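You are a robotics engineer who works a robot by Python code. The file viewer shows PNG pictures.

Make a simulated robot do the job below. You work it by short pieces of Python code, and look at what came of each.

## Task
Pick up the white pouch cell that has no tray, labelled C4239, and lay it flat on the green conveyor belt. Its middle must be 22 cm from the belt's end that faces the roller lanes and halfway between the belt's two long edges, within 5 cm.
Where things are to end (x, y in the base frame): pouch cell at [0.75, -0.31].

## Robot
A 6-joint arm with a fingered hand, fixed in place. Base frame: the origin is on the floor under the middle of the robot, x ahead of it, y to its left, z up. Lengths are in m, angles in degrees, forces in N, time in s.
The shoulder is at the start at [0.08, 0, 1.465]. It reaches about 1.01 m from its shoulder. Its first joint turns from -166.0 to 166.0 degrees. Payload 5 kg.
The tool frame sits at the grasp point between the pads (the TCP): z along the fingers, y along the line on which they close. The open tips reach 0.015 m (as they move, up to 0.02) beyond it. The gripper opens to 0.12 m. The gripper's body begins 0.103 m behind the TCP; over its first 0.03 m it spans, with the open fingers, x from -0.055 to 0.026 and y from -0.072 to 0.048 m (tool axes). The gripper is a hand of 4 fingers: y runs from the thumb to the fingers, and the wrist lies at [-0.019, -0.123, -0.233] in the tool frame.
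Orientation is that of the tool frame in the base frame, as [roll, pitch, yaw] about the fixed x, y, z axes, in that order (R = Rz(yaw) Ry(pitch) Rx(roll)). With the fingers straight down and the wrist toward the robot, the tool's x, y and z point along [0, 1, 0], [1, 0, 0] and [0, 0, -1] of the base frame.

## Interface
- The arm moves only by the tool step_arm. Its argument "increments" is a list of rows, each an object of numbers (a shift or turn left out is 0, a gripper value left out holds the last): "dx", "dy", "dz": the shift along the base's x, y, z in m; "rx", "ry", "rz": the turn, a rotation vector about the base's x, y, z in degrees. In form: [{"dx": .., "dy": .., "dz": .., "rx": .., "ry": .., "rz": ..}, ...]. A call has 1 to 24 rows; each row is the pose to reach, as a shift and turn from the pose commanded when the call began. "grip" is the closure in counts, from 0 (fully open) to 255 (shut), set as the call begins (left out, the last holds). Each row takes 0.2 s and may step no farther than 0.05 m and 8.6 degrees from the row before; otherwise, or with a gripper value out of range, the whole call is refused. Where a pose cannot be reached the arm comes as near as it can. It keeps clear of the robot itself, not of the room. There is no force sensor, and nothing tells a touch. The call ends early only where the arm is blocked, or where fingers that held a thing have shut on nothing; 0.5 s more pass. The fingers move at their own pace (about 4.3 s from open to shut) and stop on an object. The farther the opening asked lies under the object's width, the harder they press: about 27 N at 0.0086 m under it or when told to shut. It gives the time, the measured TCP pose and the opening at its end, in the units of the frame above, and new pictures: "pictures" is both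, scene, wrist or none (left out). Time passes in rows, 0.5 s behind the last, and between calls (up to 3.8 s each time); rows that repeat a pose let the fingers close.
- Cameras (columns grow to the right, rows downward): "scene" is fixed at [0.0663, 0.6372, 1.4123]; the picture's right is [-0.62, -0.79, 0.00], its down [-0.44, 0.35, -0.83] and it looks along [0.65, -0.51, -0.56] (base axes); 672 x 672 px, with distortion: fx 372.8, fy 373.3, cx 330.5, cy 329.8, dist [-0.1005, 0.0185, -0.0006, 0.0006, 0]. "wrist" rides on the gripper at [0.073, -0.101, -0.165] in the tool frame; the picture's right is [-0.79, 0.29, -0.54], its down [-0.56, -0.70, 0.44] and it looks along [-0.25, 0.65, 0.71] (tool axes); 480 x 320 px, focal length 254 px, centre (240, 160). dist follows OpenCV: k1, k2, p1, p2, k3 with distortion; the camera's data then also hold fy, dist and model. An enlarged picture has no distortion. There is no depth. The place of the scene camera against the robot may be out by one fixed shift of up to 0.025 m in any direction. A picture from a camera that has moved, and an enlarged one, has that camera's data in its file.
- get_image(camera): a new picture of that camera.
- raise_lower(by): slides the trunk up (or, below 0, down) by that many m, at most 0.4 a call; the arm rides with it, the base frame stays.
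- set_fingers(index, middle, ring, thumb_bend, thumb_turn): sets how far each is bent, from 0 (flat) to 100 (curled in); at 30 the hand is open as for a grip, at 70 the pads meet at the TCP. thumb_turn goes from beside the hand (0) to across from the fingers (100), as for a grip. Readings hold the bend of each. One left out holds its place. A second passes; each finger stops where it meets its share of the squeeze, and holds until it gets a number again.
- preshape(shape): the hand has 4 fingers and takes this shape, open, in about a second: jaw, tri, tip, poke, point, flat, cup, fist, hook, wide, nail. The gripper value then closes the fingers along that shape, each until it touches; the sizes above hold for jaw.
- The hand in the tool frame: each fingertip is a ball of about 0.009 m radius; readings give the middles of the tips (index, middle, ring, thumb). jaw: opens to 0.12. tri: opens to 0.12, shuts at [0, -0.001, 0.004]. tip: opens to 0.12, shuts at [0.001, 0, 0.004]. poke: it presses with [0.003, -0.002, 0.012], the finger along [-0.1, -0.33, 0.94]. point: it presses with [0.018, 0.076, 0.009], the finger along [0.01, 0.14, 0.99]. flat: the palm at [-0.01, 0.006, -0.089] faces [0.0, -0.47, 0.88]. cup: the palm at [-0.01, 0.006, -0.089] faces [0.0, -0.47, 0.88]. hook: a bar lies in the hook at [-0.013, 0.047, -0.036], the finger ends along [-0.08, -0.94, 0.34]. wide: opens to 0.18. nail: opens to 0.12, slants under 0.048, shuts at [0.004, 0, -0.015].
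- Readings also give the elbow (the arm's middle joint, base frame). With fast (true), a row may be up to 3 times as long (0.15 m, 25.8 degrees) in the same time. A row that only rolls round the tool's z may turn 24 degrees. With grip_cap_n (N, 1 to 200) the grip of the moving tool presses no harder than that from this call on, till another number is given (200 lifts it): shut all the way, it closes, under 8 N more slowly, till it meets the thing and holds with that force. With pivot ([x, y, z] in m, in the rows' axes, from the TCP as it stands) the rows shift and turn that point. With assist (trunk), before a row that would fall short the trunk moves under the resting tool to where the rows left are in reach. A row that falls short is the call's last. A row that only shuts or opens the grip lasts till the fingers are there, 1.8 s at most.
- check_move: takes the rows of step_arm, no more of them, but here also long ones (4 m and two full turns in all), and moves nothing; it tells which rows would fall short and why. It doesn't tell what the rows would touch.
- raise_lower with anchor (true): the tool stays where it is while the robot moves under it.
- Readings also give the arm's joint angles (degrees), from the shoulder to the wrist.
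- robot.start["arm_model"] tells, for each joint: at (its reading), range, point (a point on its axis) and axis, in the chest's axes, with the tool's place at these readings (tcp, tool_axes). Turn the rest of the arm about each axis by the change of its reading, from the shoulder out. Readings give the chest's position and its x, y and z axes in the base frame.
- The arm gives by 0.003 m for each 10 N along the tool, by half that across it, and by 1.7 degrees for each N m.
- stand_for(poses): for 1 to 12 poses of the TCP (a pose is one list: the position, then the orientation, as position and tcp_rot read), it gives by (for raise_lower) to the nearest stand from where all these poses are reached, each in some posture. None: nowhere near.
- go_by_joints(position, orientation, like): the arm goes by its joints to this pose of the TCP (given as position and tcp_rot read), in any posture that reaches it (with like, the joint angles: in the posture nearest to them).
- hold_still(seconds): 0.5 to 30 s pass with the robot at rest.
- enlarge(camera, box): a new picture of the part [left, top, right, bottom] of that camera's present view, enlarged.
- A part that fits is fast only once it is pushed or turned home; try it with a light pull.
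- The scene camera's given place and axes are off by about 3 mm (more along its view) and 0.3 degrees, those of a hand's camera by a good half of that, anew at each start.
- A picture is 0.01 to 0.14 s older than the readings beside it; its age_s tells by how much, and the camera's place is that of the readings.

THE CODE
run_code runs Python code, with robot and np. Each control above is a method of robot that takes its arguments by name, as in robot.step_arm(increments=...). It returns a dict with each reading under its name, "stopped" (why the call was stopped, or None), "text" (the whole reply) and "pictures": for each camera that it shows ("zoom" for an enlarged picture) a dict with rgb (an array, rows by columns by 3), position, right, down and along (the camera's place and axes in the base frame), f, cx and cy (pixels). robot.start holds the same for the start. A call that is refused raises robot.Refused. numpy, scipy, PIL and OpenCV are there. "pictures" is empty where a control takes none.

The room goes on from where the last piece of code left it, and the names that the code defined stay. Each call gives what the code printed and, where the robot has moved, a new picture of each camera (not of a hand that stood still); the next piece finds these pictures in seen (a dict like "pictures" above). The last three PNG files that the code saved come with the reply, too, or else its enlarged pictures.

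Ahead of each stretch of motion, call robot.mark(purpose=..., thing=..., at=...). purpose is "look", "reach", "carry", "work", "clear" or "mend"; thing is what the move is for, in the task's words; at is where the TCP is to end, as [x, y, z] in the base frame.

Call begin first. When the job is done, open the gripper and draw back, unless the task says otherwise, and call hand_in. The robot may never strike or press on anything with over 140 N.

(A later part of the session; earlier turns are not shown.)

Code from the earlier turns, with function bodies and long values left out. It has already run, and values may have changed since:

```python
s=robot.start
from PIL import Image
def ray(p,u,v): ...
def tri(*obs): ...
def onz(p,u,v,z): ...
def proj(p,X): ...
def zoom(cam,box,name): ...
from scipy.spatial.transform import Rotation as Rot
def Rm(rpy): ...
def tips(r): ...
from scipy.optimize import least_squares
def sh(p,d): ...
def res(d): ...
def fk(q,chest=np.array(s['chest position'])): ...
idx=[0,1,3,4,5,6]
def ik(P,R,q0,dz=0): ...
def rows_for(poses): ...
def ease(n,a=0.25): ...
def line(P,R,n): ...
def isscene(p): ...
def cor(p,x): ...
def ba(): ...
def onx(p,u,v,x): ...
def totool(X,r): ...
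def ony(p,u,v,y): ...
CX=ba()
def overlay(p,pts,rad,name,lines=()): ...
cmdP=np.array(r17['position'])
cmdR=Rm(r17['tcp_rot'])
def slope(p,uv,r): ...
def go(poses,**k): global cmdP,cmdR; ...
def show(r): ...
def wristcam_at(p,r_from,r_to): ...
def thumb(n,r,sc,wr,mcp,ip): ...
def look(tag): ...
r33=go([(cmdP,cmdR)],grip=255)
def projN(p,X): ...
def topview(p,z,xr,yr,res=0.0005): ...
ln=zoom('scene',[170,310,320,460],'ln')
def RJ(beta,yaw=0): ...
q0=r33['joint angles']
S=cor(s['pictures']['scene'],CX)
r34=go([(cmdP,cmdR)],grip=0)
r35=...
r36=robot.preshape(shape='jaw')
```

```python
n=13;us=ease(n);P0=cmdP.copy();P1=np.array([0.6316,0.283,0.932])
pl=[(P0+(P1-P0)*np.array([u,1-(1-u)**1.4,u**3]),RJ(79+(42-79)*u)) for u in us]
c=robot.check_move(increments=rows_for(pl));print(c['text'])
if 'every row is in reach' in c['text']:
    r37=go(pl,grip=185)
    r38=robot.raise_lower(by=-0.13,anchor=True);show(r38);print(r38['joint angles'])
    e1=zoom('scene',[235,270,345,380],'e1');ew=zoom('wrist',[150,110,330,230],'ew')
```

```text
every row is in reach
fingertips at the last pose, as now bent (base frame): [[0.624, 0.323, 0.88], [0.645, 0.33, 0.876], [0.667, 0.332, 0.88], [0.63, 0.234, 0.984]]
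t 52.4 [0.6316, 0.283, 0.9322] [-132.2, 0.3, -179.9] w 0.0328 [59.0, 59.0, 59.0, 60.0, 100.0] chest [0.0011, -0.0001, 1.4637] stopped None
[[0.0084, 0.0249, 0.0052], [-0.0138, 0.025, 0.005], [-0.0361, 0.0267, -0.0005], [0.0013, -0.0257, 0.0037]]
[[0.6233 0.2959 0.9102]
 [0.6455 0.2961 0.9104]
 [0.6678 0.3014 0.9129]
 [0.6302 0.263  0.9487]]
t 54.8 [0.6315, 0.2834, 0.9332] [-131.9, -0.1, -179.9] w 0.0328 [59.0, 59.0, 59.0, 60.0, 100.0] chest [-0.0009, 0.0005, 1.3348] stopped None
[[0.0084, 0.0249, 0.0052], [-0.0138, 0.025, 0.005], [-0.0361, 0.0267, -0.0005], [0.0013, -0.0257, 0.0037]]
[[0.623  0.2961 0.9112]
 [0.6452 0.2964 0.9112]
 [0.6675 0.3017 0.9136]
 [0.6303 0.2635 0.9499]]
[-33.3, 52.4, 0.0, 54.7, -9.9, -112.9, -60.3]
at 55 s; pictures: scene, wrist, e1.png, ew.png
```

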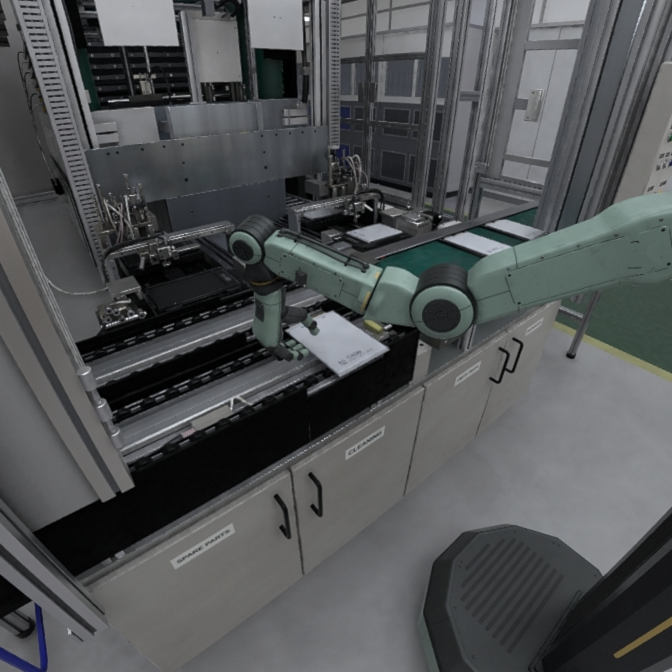

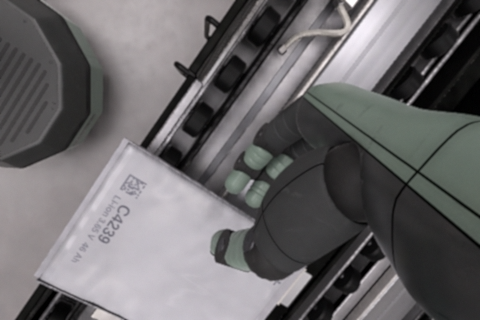

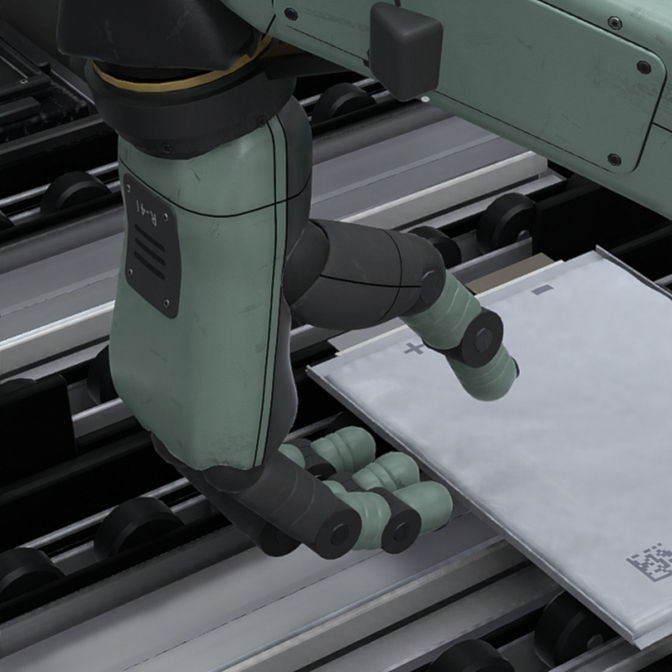

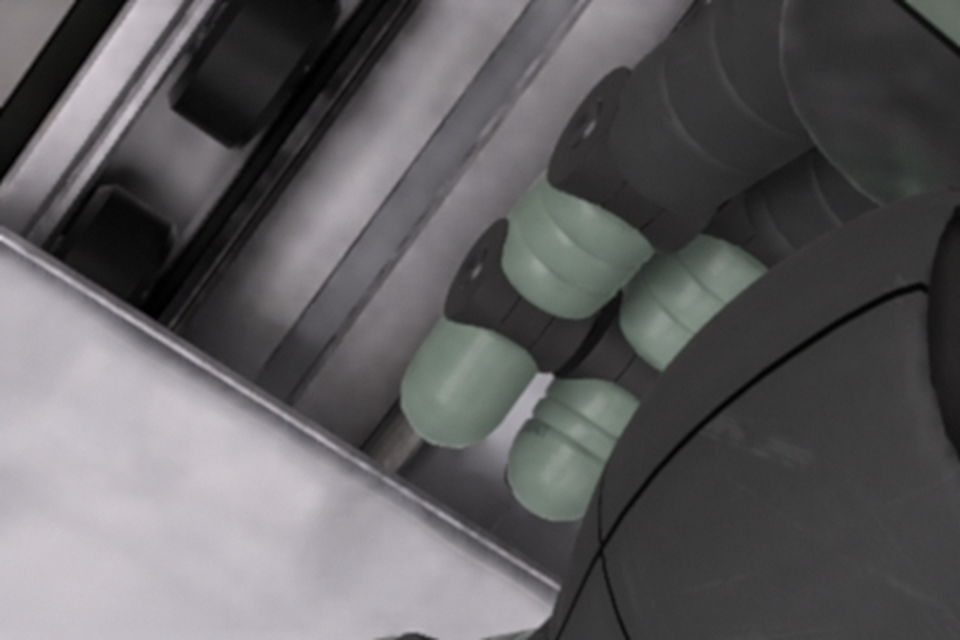

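```python
for n,a,b in[('dip',(402,533),(478,268)),('pip',(340,534),(589,127)),('tip',(428,505),(461,388)),('mtip',(396,475),(563,465))]:
    X,e=tri((cor(e1,CX),*a),(cor(ew,CX),*b));print(n,X,e,totool(X,r38))
for n,uv,x in[('thIP',(484,340),.618),('thMCP',(428,283),.616),('midPIP',(283,535),.634),('thtip',(487,372),.630)]:
    X=onx(cor(e1,CX),*uv,x);print(n,X,totool(X,r38))
fw=zoom('wrist',[180,0,390,140],'fw')
fw2=zoom('wrist',[10,120,310,320],'fw2')
A=topview(ln,0.87,(.56,.72),(.28,.46),0.0003);B=topview(fw,0.87,(.56,.72),(.28,.46),0.0003)
Image.fromarray(np.hstack([A,B])).save('tv.png')
```

```text
dip [0.6138 0.3162 0.9131] [0.0002, 0.0002] [ 0.0176  0.0369 -0.011 ]
pip [0.6106 0.3436 0.928 ] [0.0003, 0.0003] [ 0.0208  0.0441 -0.0413]
tip [0.6239 0.2983 0.9112] [0.0004, 0.0004] [0.0076 0.0263 0.0036]
mtip [0.646  0.2973 0.9116] [0.0003, 0.0003] [-0.0145  0.0254  0.0041]
thIP [0.618  0.2745 0.9768] [ 0.0136 -0.0384 -0.0225]
thMCP [0.616  0.2982 1.0106] [ 0.0156 -0.0477 -0.0627]
midPIP [0.634  0.353  0.9176] [-0.0026  0.0581 -0.0413]
thtip [0.63   0.2653 0.953 ] [ 0.0016 -0.0268  0.0003]
at 55 s; pictures: fw.png, fw2.png, tv.png
```

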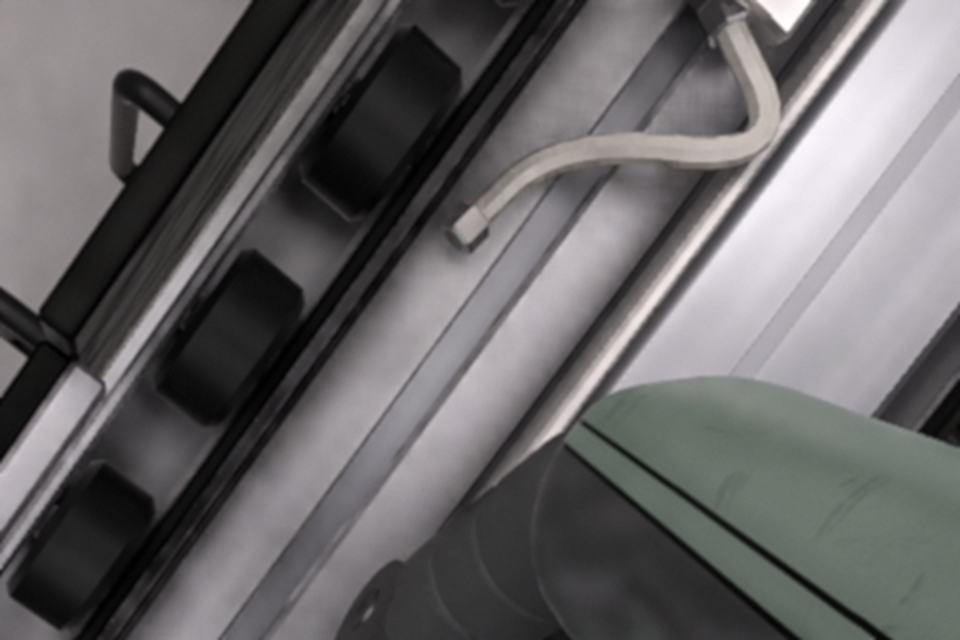

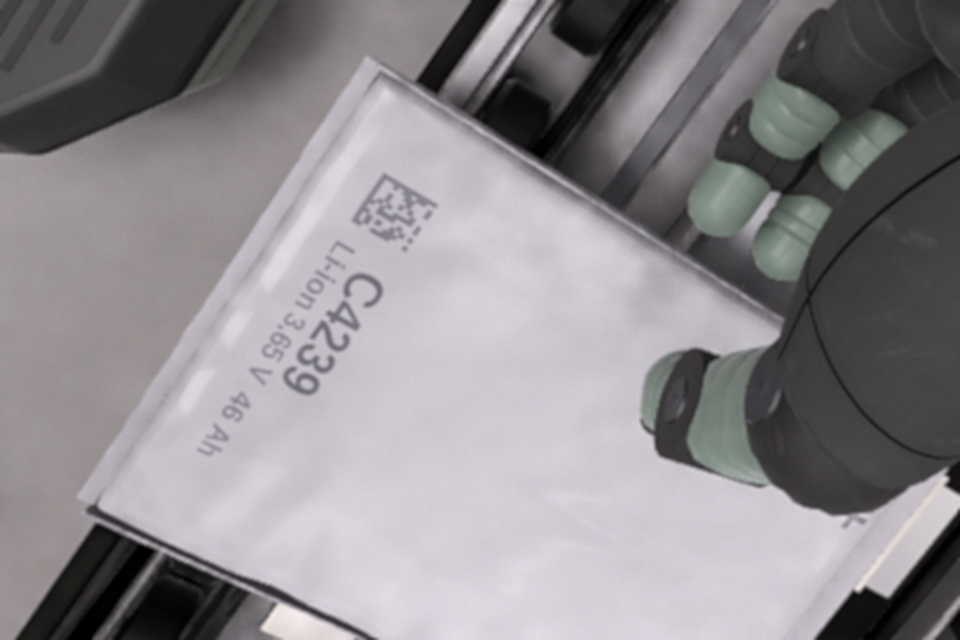

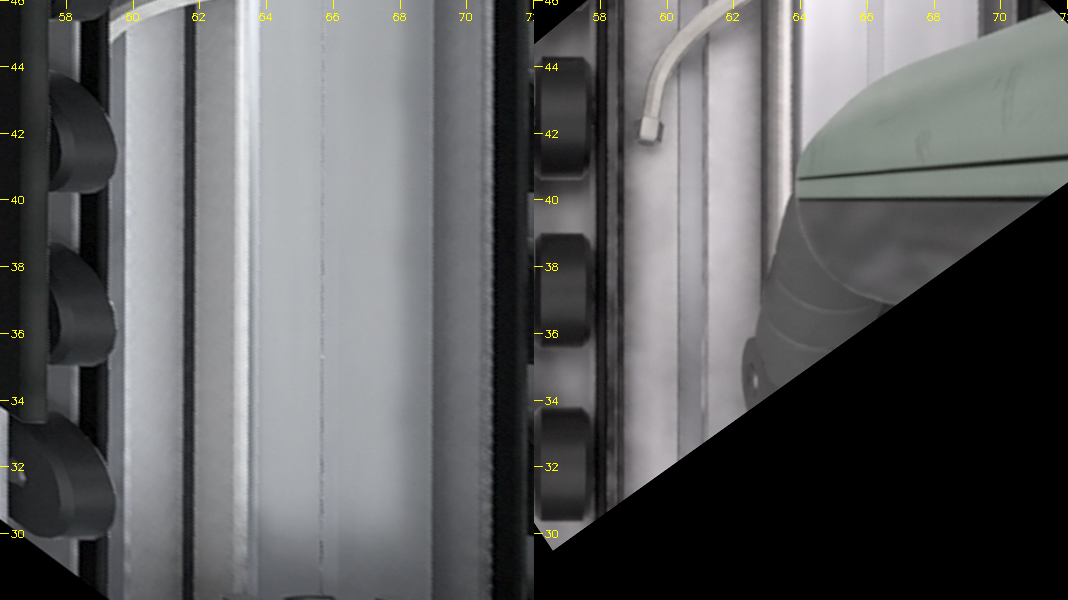

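```python
ftip=np.array([-0.003,0.025,0.005])
def at_tip(X,beta,yaw=1.5,f=None):
    R=RJ(beta,yaw);return (np.array(X)-R@(ftip if f is None else f),R)
print(cmdP,r38['position'])
pl=[at_tip([0.633,0.2965,0.906],41.7,0.4),at_tip([0.6315,0.297,0.895],41,1),at_tip([0.630,0.296,0.884],40.3),at_tip([0.630,0.292,0.8792],40),at_tip([0.630,0.283,0.8785],40),at_tip([0.630,0.275,0.8785],40)]
robot.mark(purpose='reach',thing='white pouch cell C4239',at=[float(v) for v in at_tip([0.630,0.247,0.880],39)[0]])
c=robot.check_move(increments=rows_for(pl));print(c['text'])
if 'every row is in reach' in c['text']:
    r39=go(pl)
    f1=zoom('scene',[275,285,395,405],'f1');fw=zoom('wrist',[150,110,330,230],'fw')
```

```text
[0.6316 0.283  0.932 ] [0.6315, 0.2834, 0.9332]
every row is in reach
fingertips at the last pose, as now bent (base frame): [[0.618, 0.275, 0.879], [0.64, 0.275, 0.879], [0.662, 0.281, 0.88], [0.627, 0.243, 0.918]]
t 56.5 [0.628, 0.2638, 0.9014] [-130.3, 0.1, -178.3] w 0.0327 [59.0, 60.0, 59.0, 60.0, 100.0] chest [-0.0012, 0.0004, 1.3349] stopped None
[[0.0084, 0.0249, 0.0052], [-0.0139, 0.0243, 0.0043], [-0.0361, 0.0267, -0.0005], [0.0013, -0.0257, 0.0037]]
[[0.6193 0.2757 0.879 ]
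 [0.6416 0.2766 0.8801]
 [0.6636 0.2825 0.8814]
 [0.6272 0.2443 0.9186]]
at 56 s; pictures: scene, wrist, f1.png, fw.png
```

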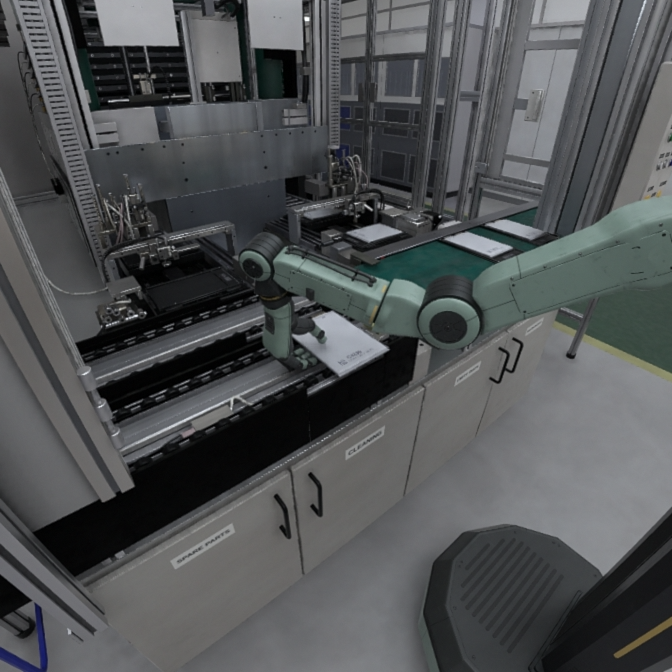

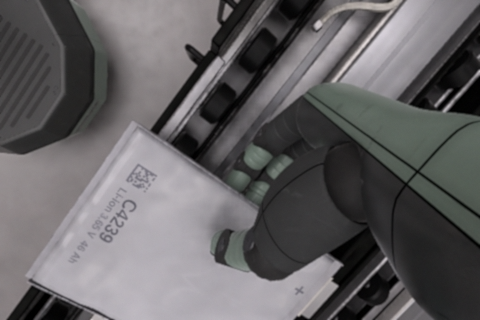

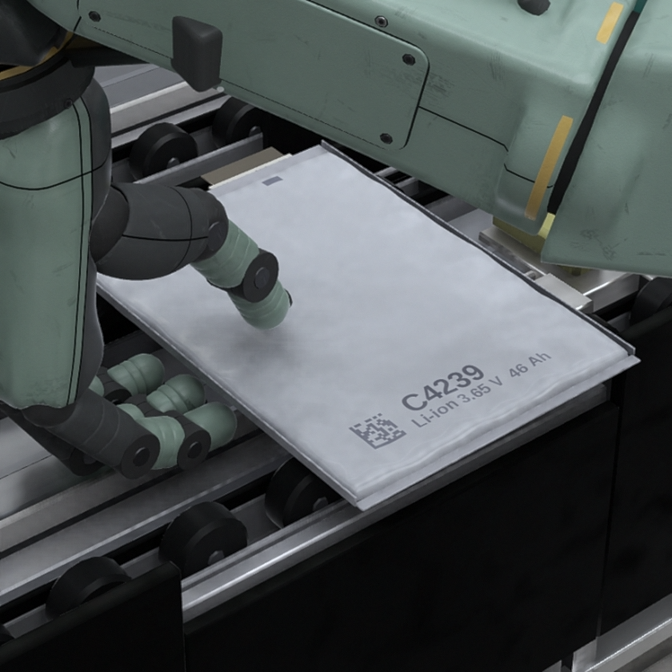

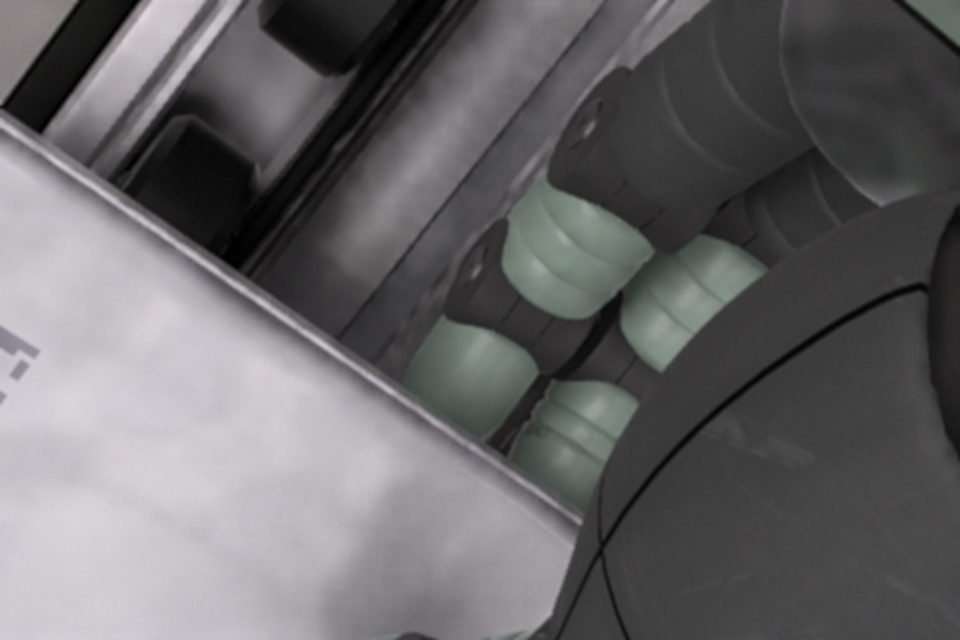

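```python
pl=[at_tip([0.6305,y,0.8787],40) for y in(0.272,0.266,0.260,0.256,0.255)]
r40=go(pl)
f2_=zoom('scene',[275,285,395,405],'f2')
r41=go([(cmdP,cmdR)],grip=255)
f3=zoom('scene',[275,285,395,405],'f3');fw3=zoom('wrist',[120,110,360,270],'fw3')
```

```text
t 57.9 [0.6267, 0.2456, 0.9037] [-130.4, 0.4, -178.1] w 0.0329 [58.0, 59.0, 59.0, 60.0, 100.0] chest [-0.001, 0.0006, 1.3349] stopped None
[[0.0074, 0.0275, 0.0043], [-0.0138, 0.0252, 0.0051], [-0.0361, 0.0267, -0.0005], [0.0013, -0.0257, 0.0037]]
[[0.619  0.2599 0.8799]
 [0.6402 0.2585 0.8813]
 [0.6623 0.2645 0.8839]
 [0.6259 0.2261 0.9209]]
t 59.6 [0.6254, 0.2431, 0.9022] [-129.2, -0.1, -178.1] w 0.0178 [64.0, 66.0, 64.0, 66.0, 100.0] chest [-0.0013, 0.0005, 1.3349] stopped None
[[0.0064, 0.0201, 0.0033], [-0.0161, 0.0148, 0.0047], [-0.0354, 0.0195, -0.0012], [0.0, -0.0134, 0.003]]
[[0.6186 0.253  0.8845]
 [0.6413 0.2493 0.8877]
 [0.6603 0.2575 0.8878]
 [0.6258 0.2323 0.9107]]
at 60 s; pictures: scene, wrist, f2.png, f3.png, fw3.png
```

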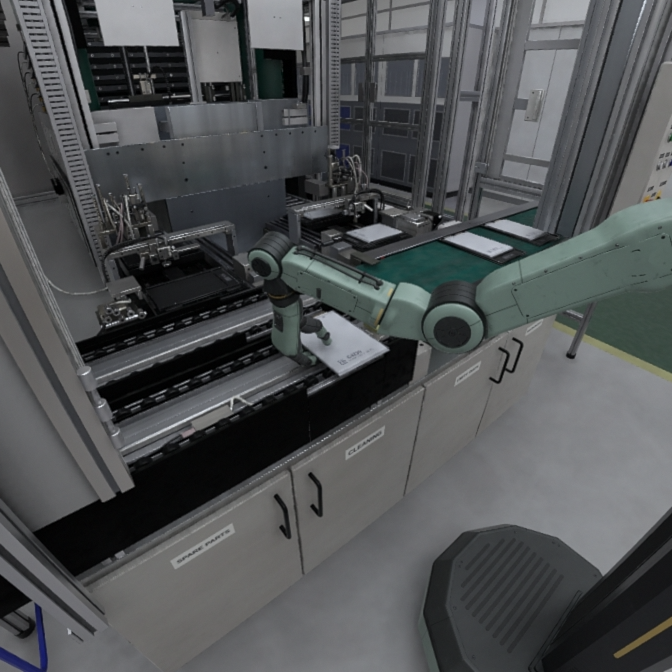

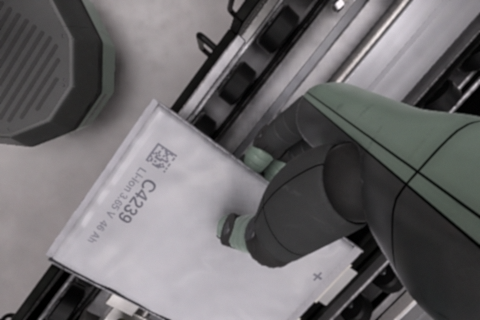

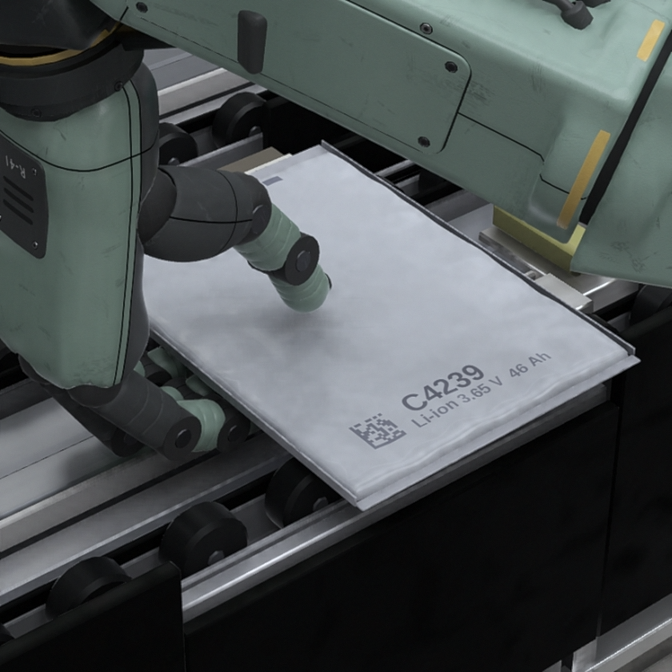

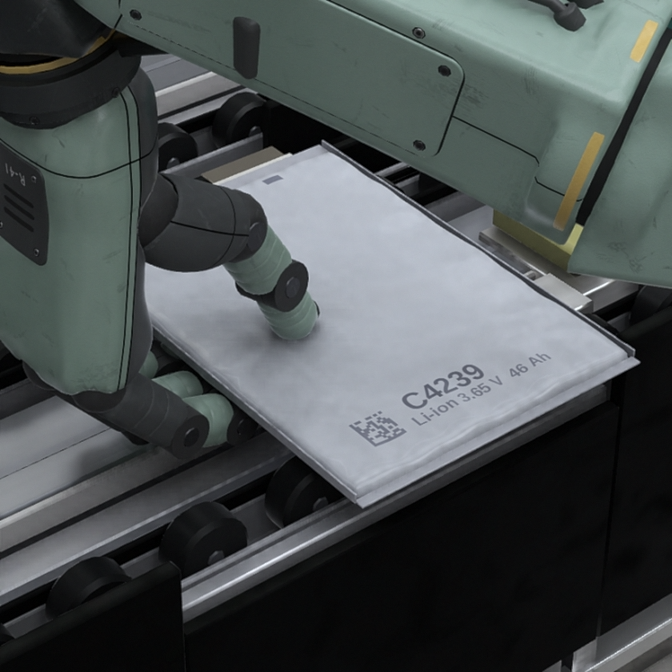

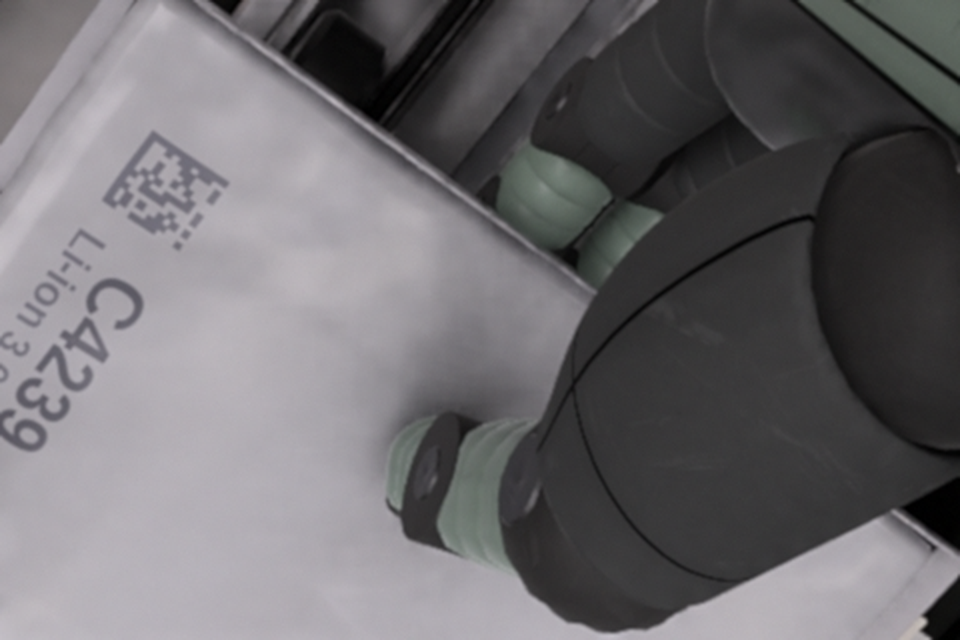

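```python
np.set_printoptions(precision=3,suppress=True,linewidth=200)
for P,b in[([0.626,0.24,0.92],30),([0.626,0.236,0.937],22),([0.626,0.232,0.945],18),([0.626,0.23,0.96],18),([0.626,0.22,1.0],18),([0.63,0.20,1.03],18),([0.68,0.1,1.03],18),([0.72,-0.05,1.03],18),([0.745,-0.2,1.02],18),([0.745,-0.28,0.97],22),([0.745,-0.28,0.92],39),([0.745,-0.22,0.93],55)]:
    out=[]
    for dz in(-0.13,-0.1,-0.07,-0.04):
        q,e,pts=ik(np.array(P),RJ(b,1.5),[-20,45,0,40,-20,-90,-80],dz);out.append((int(q[3]),int(q[5]),float(round(e,3))))
    print(P,b,out)
np.set_printoptions(precision=4,suppress=True,linewidth=200)
```

```text
[0.626, 0.24, 0.92] 30 [(52, -114, 0.0), (48, -110, 0.0), (43, -105, 0.0), (36, -99, 0.0)]
[0.626, 0.236, 0.937] 22 [(45, -114, 0.0), (40, -110, 0.0), (33, -104, 0.0), (19, -96, 0.0)]
[0.626, 0.232, 0.945] 18 [(41, -114, 0.0), (35, -110, 0.0), (26, -104, 0.0), (11, -94, 0.004)]
[0.626, 0.23, 0.96] 18 [(39, -114, 0.008), (39, -113, 0.0), (32, -107, 0.0), (20, -99, 0.0)]
[0.626, 0.22, 1.0] 18 [(32, -114, 0.027), (38, -114, 0.016), (43, -114, 0.002), (39, -111, 0.0)]
[0.63, 0.2, 1.03] 18 [(26, -114, 0.042), (34, -114, 0.032), (40, -114, 0.02), (45, -114, 0.006)]
[0.68, 0.1, 1.03] 18 [(45, -114, 0.033), (49, -114, 0.019), (53, -114, 0.004), (51, -112, 0.0)]
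[0.72, -0.05, 1.03] 18 [(62, -114, 0.004), (61, -112, 0.0), (58, -109, 0.0), (55, -106, 0.0)]
[0.745, -0.2, 1.02] 18 [(58, -105, 0.0), (55, -102, 0.0), (52, -99, 0.0), (48, -95, 0.0)]
[0.745, -0.28, 0.97] 22 [(51, -97, 0.0), (47, -93, 0.0), (43, -89, 0.0), (36, -84, 0.0)]
[0.745, -0.28, 0.92] 39 [(42, -95, 0.0), (37, -90, 0.0), (30, -84, 0.0), (15, -74, 0.0)]
[0.745, -0.22, 0.93] 55 [(43, -103, 0.0), (39, -98, 0.0), (34, -93, 0.0), (26, -86, 0.0)]
at 60 s; pictures: none, as the robot has not moved
```

```python
robot.mark(purpose='carry',thing='white pouch cell C4239',at=[0.745,-0.28,0.925])
pl=line([0.627,0.238,0.936],RJ(22,1.5),7)
c=robot.check_move(increments=rows_for(pl));print(c['text'])
if 'every row is in reach' in c['text']:
    r42=go(pl);print(r42['joint angles'])
    g3=zoom('scene',[275,285,395,405],'g3');gw3=zoom('wrist',[0,0,480,320],'gw3')
```

```text
every row is in reach
fingertips at the last pose, as now bent (base frame): [[0.619, 0.243, 0.917], [0.641, 0.239, 0.92], [0.661, 0.247, 0.919], [0.627, 0.23, 0.948]]
t 61.5 [0.6264, 0.2382, 0.9348] [-112.2, -0.1, -178.3] w 0.0146 [66.0, 66.0, 67.0, 68.0, 100.0] chest [-0.0005, 0.0008, 1.3348] stopped None
[[0.0084, 0.0185, 0.0028], [-0.0139, 0.0147, 0.0037], [-0.035, 0.0154, -0.0025], [0.0017, -0.0084, 0.0011]]
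[[0.6178 0.2423 0.9166]
 [0.6402 0.2407 0.9198]
 [0.6611 0.2474 0.9214]
 [0.6248 0.234  0.9422]]
[-36.0, 53.9, 0.0, 44.5, -27.6, -114.4, -63.6]
at 62 s; pictures: scene, wrist, g3.png, gw3.png
```

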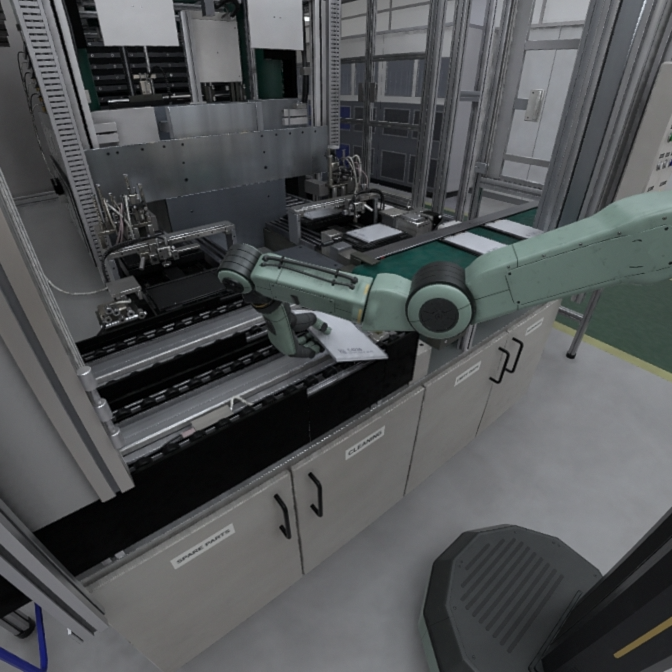

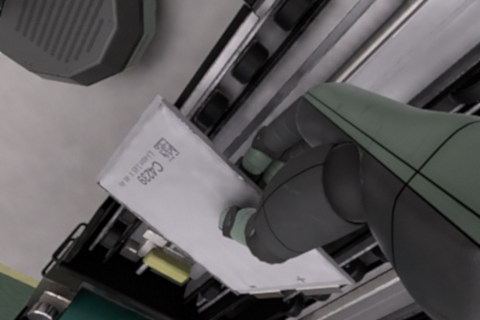

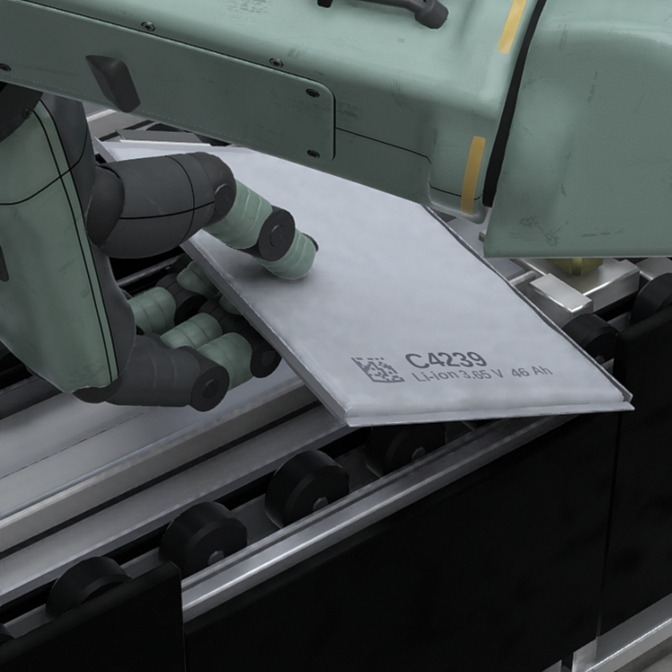

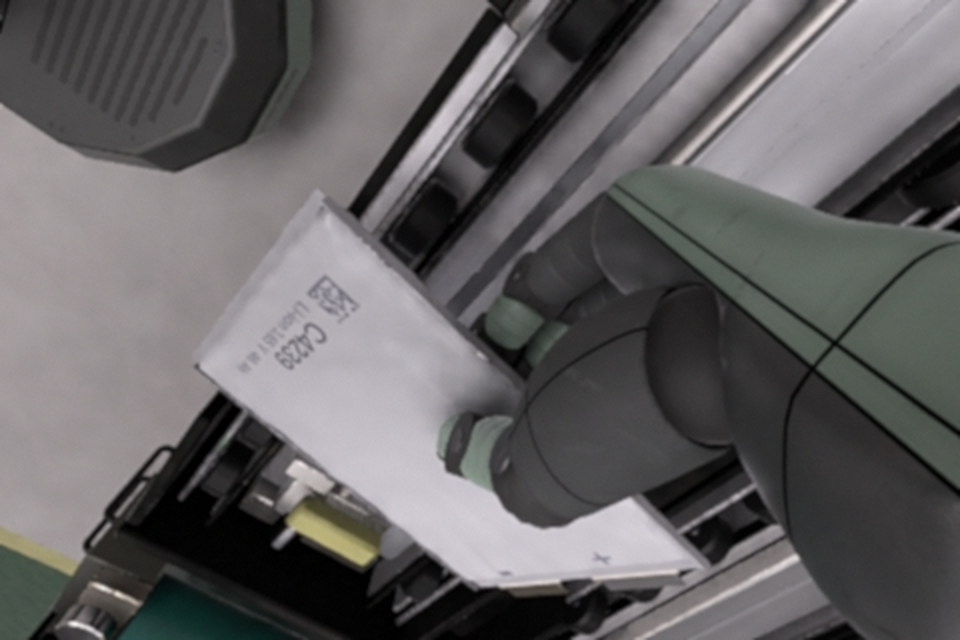

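```python
for n,a,b in[('NL',(350,426),(317,189)),('NR',(634,409),(193,362)),('FL',(100,142),(709,565))]:
    X,e=tri((cor(g3,CX),*a),(cor(gw3,CX),*b));print(n,X,e,totool(X,r42))
r43=robot.raise_lower(by=0.055);show(r43);cmdP=cmdP+[0,0,0.055];print(r43['joint angles'])
g4=zoom('scene',[275,260,405,390],'g4');gw4=zoom('wrist',[0,0,480,320],'gw4')
```

```text
NL [0.5317 0.2788 0.9356] [0.0, 0.0] [ 0.0934  0.0158 -0.0404]
NR [0.5195 0.1369 0.8834] [0.0012, 0.0012] [0.1097 0.0107 0.1103]
FL [0.7239 0.2624 0.962 ] [0.0014, 0.0014] [-0.0981 -0.0173 -0.0301]
t 62.9 [0.6285, 0.239, 0.991] [-112.2, 0.0, -178.3] w 0.0135 [66.0, 67.0, 67.0, 68.0, 100.0] chest [0.0008, 0.0002, 1.3888] stopped None
[[0.0073, 0.0173, 0.003], [-0.0143, 0.0138, 0.0044], [-0.035, 0.0154, -0.0025], [0.0019, -0.0088, 0.0024]]
[[0.6211 0.2425 0.9738]
 [0.6428 0.2406 0.9766]
 [0.6632 0.2482 0.9777]
 [0.6268 0.2334 0.9982]]
[-36.0, 54.0, 0.0, 44.4, -27.6, -114.3, -63.6]
at 63 s; pictures: scene, wrist, g4.png, gw4.png
```

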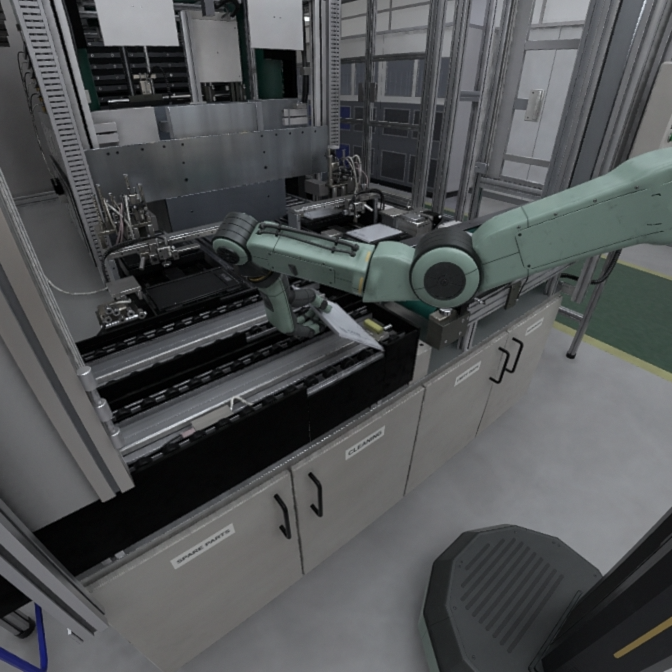

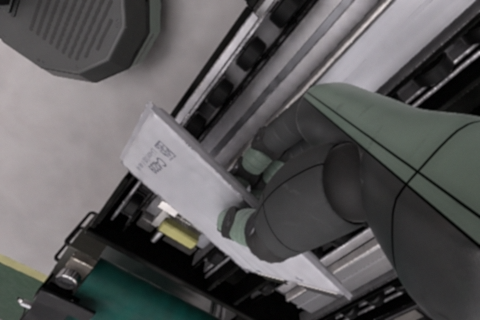

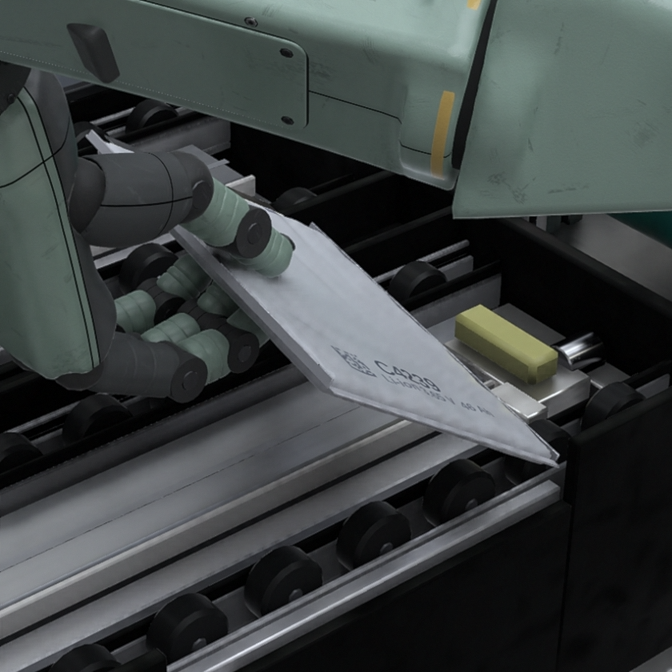

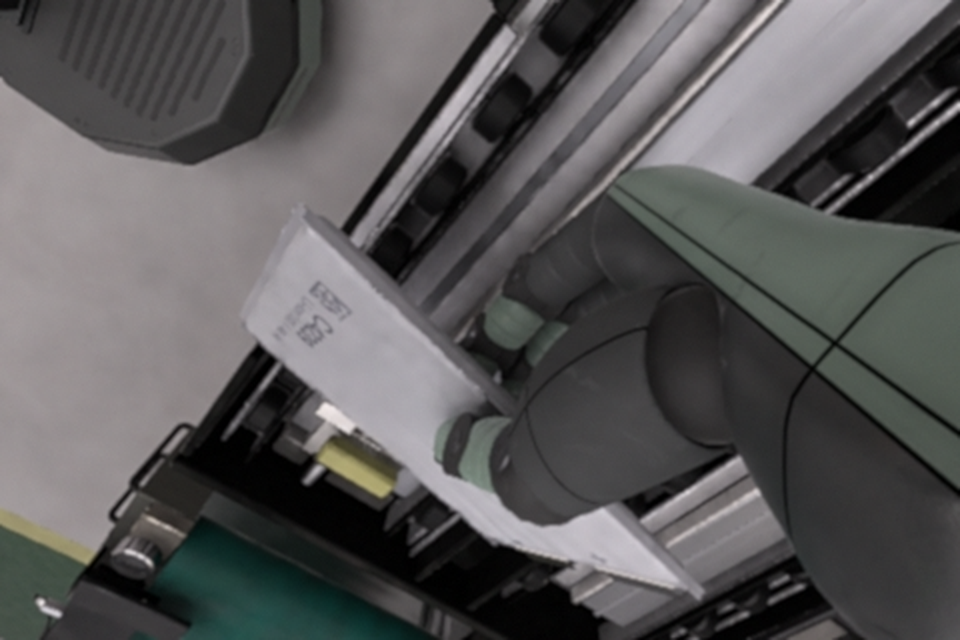

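```python
def cellpose(sc,wr,r,obs):
    C={}
    for n,a,b in obs:
        X,e=tri((cor(sc,CX),*a),(cor(wr,CX),*b));C[n]=X;print(n,X,e,totool(X,r))
    u=C['FL']-C['NL'];v=C['NR']-C['NL'];print('len',np.linalg.norm(u),np.linalg.norm(v));u/=np.linalg.norm(u);v-=u*(u@v);v/=np.linalg.norm(v)
    n=np.cross(v,u);print('tilt',np.degrees(np.arccos(abs(n[2]))),'u',u,'v',v)
    print('tips in cell',(tips(r)-C['NL'])@np.array([u,v,n]).T);return C
C=cellpose(g4,gw4,r43,[('NL',(331,391),(299,205)),('NR',(560,465),(241,321)),('FL',(86,135),(703,598))])
C0=cellpose(g3,gw3,r42,[('NL',(350,426),(317,189)),('NR',(634,409),(193,362)),('FL',(100,142),(709,565))])
g5=zoom('scene',[275,260,405,390],'g5');g6=zoom('scene',[285,280,345,340],'g6')
```

```text
NL [0.5324 0.274  0.9976] [0.0006, 0.0006] [ 0.095   0.0082 -0.0375]
NR [0.5261 0.1488 0.908 ] [0.0007, 0.0007] [0.1051 0.044  0.112 ]
FL [0.7753 0.2294 0.9947] [0.0007, 0.0007] [-0.1465 -0.0087  0.0115]
len 0.24695815195305193 0.15407426479689026
tilt 35.73767108689254 u [ 0.9835 -0.1806 -0.0116] v [-0.1533 -0.7972 -0.584 ]
tips in cell [[ 0.0932  0.0253 -0.0096]
 [ 0.1148  0.022  -0.0084]
 [ 0.1336  0.0122 -0.0138]
 [ 0.1001  0.0175  0.0149]]
NL [0.5317 0.2788 0.9356] [0.0, 0.0] [ 0.0934  0.0158 -0.0404]
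NR [0.5195 0.1369 0.8834] [0.0012, 0.0012] [0.1097 0.0107 0.1103]
FL [0.7239 0.2624 0.962 ] [0.0014, 0.0014] [-0.0981 -0.0173 -0.0301]
len 0.1946316459044996 0.15162869080114813
tilt 21.36393265412809 u [ 0.9872 -0.084   0.1355] v [-0.0336 -0.9405 -0.3381]
tips in cell [[ 0.0855  0.0378 -0.0191]
 [ 0.1081  0.0375 -0.0191]
 [ 0.1284  0.03   -0.023 ]
 [ 0.0966  0.0368  0.0064]]
at 63 s; pictures: g5.png, g6.png
```

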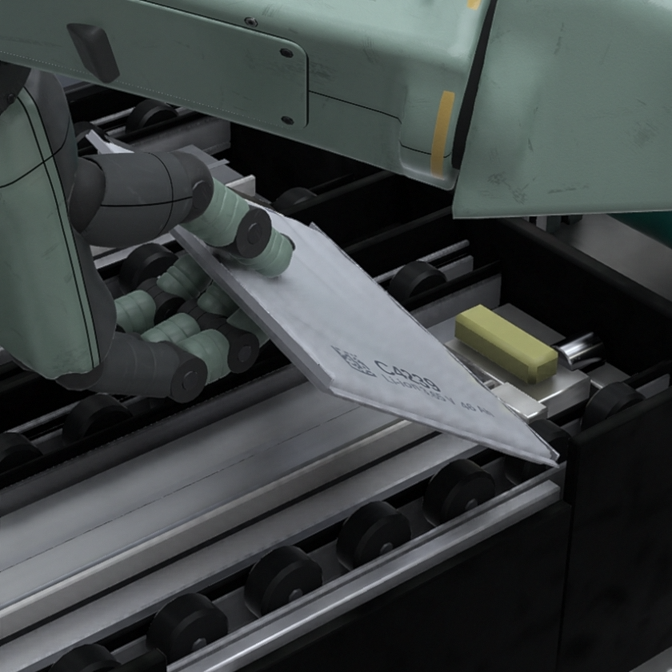

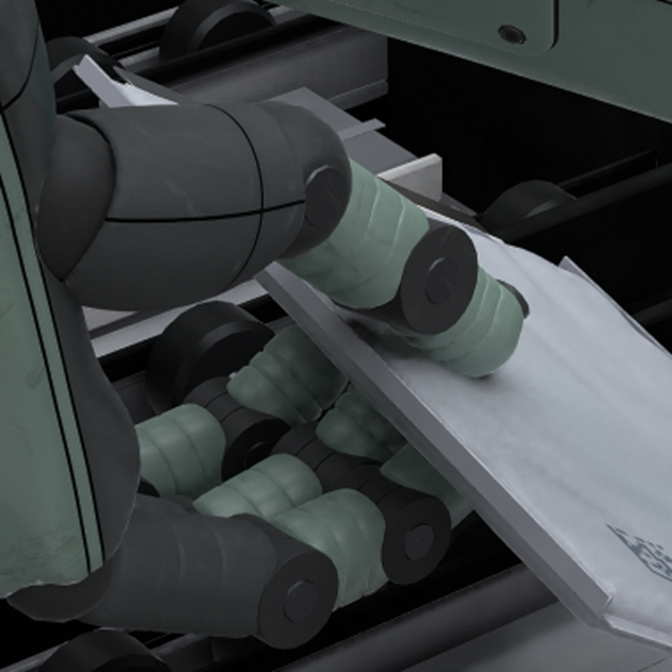

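```python
MODEL={'NL':[-0.104,0.0753,0],'NR':[-0.104,-0.0753,0],'FL':[0.104,0.0753,0.004],'FR':[0.104,-0.0753,0.004]}
def fitcell(obs,x0,r=None):
    def e(x):
        R=Rot.from_rotvec(x[3:]).as_matrix()
        return np.concatenate([(proj(cor(p,CX),x[:3]+R@MODEL[n])-uv)/p['f']*np.linalg.norm(x[:3]-p['position'])*1000 for n,p,uv in obs])
    f=least_squares(e,x0);R=Rot.from_rotvec(f.x[3:]);c=f.x[:3]
    print('centre',c,'rpy',R.as_euler('xyz',degrees=True).round(1),'res mm',f.fun.round(1))
    print({n:(c+R.apply(m)).round(3).tolist() for n,m in MODEL.items()})
    if r is not None: print('tips in cell',R.inv().apply(tips(r)-c))
    return c,R
fitcell([('NL',g4,(331,391)),('NL',gw4,(299,205)),('NR',g4,(560,465)),('NR',gw4,(241,321)),('FL',g4,(90,130)),('FL',gw4,(701,600)),('FR',g4,(313,222))],[.63,.2,.96,.6,0,0],r43)
r44=robot.raise_lower(by=0.04);show(r44);cmdP=cmdP+[0,0,0.04]
P0=cmdP.copy();P1=np.array([0.747,-0.275,1.022]);n=22;pl=[]
for u in ease(n,0.3):
    pl.append((P0+(P1-P0)*np.array([1-(1-u)**2.2,u,u**4]),RJ(22-2*u,1.5+4*u)))
c=robot.check_move(increments=rows_for(pl));print(c['text'])
if 'every row is in reach' in c['text'] and r44['gripper_width']>0.009:
    r45=go(pl);print(r45['joint angles'])
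    h5=zoom('scene',[350,170,500,320],'h5');hw5=zoom('wrist',[0,0,480,320],'hw5')
```

```text
centre [0.6321 0.2013 0.9635] rpy [35.8 -4.9 -6.5] res mm [ 0.5 -1.1  0.3 -0.5 -1.5 -1.5  0.4 -1.2  0.6 -1.2 -1.9 -2.2 -0.9 -1.5]
{'NL': [0.532, 0.274, 0.998], 'NR': [0.526, 0.152, 0.911], 'FL': [0.738, 0.248, 1.019], 'FR': [0.731, 0.126, 0.932]}
tips in cell [[-0.0146  0.0391 -0.0137]
 [ 0.0073  0.04   -0.0133]
 [ 0.0268  0.0477 -0.0196]
 [-0.0059  0.0461  0.0104]]
t 64.0 [0.629, 0.2377, 1.0305] [-112.2, -0.1, -178.3] w 0.0121 [66.0, 67.0, 67.0, 69.0, 100.0] chest [0.0022, 0.0009, 1.4304] stopped None
[[0.0073, 0.0173, 0.003], [-0.0143, 0.0138, 0.0044], [-0.035, 0.0154, -0.0025], [0.0019, -0.0088, 0.0024]]
[[0.6216 0.2412 1.0134]
 [0.6432 0.2393 1.016 ]
 [0.6637 0.2469 1.0171]
 [0.6273 0.2321 1.0377]]
every row is in reach
fingertips at the last pose, as now bent (base frame): [[0.738, -0.273, 1.006], [0.76, -0.272, 1.008], [0.781, -0.264, 1.009], [0.745, -0.28, 1.031]]
t 69.5 [0.747, -0.2736, 1.0245] [-110.1, -0.2, -174.5] w 0.012 [66.0, 67.0, 67.0, 69.0, 100.0] chest [0.001, -0.0001, 1.4316] stopped None
[[0.0073, 0.0173, 0.003], [-0.0134, 0.0151, 0.0042], [-0.035, 0.0154, -0.0025], [0.0004, -0.0084, 0.001]]
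[[ 0.7394 -0.2712  1.0072]
 [ 0.7602 -0.2711  1.0088]
 [ 0.7811 -0.2626  1.0108]
 [ 0.747  -0.2774  1.032 ]]
[8.1, 49.3, 0.0, 51.6, -32.0, -91.9, -107.4]
at 70 s; pictures: scene, wrist, h5.png, hw5.png
```

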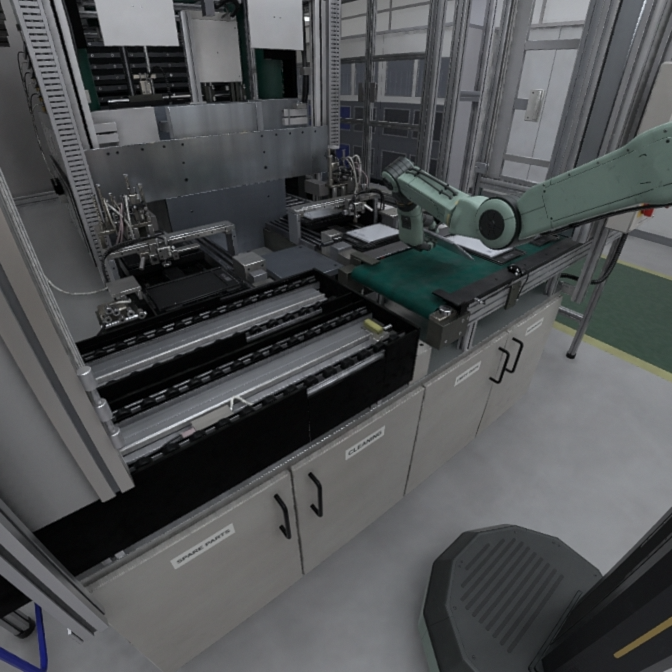

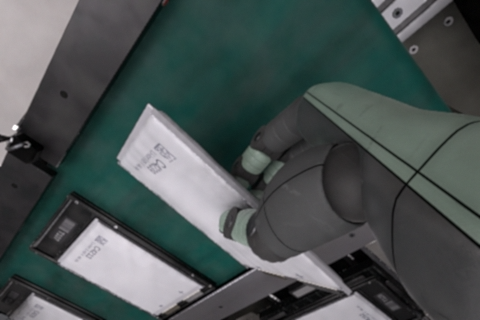

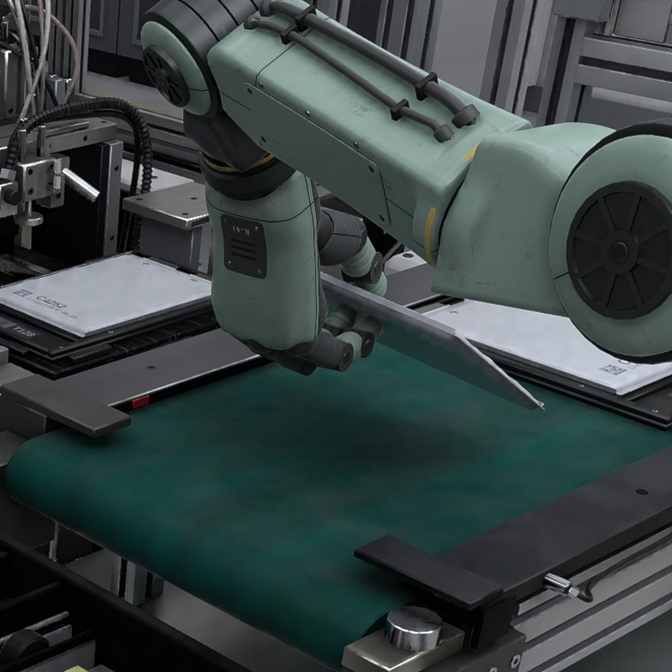

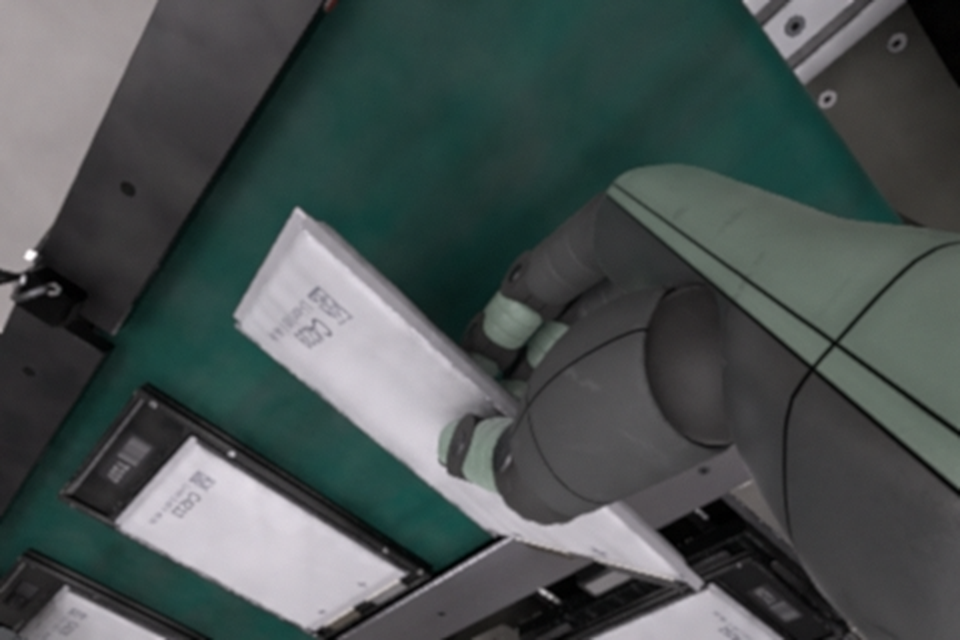

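```python
j1=zoom('wrist',[15,175,180,285],'j1');j2=zoom('wrist',[130,230,265,320],'j2');j3=zoom('scene',[440,220,530,310],'j3')
```

```text
at 70 s; pictures: j1.png, j2.png, j3.png
```

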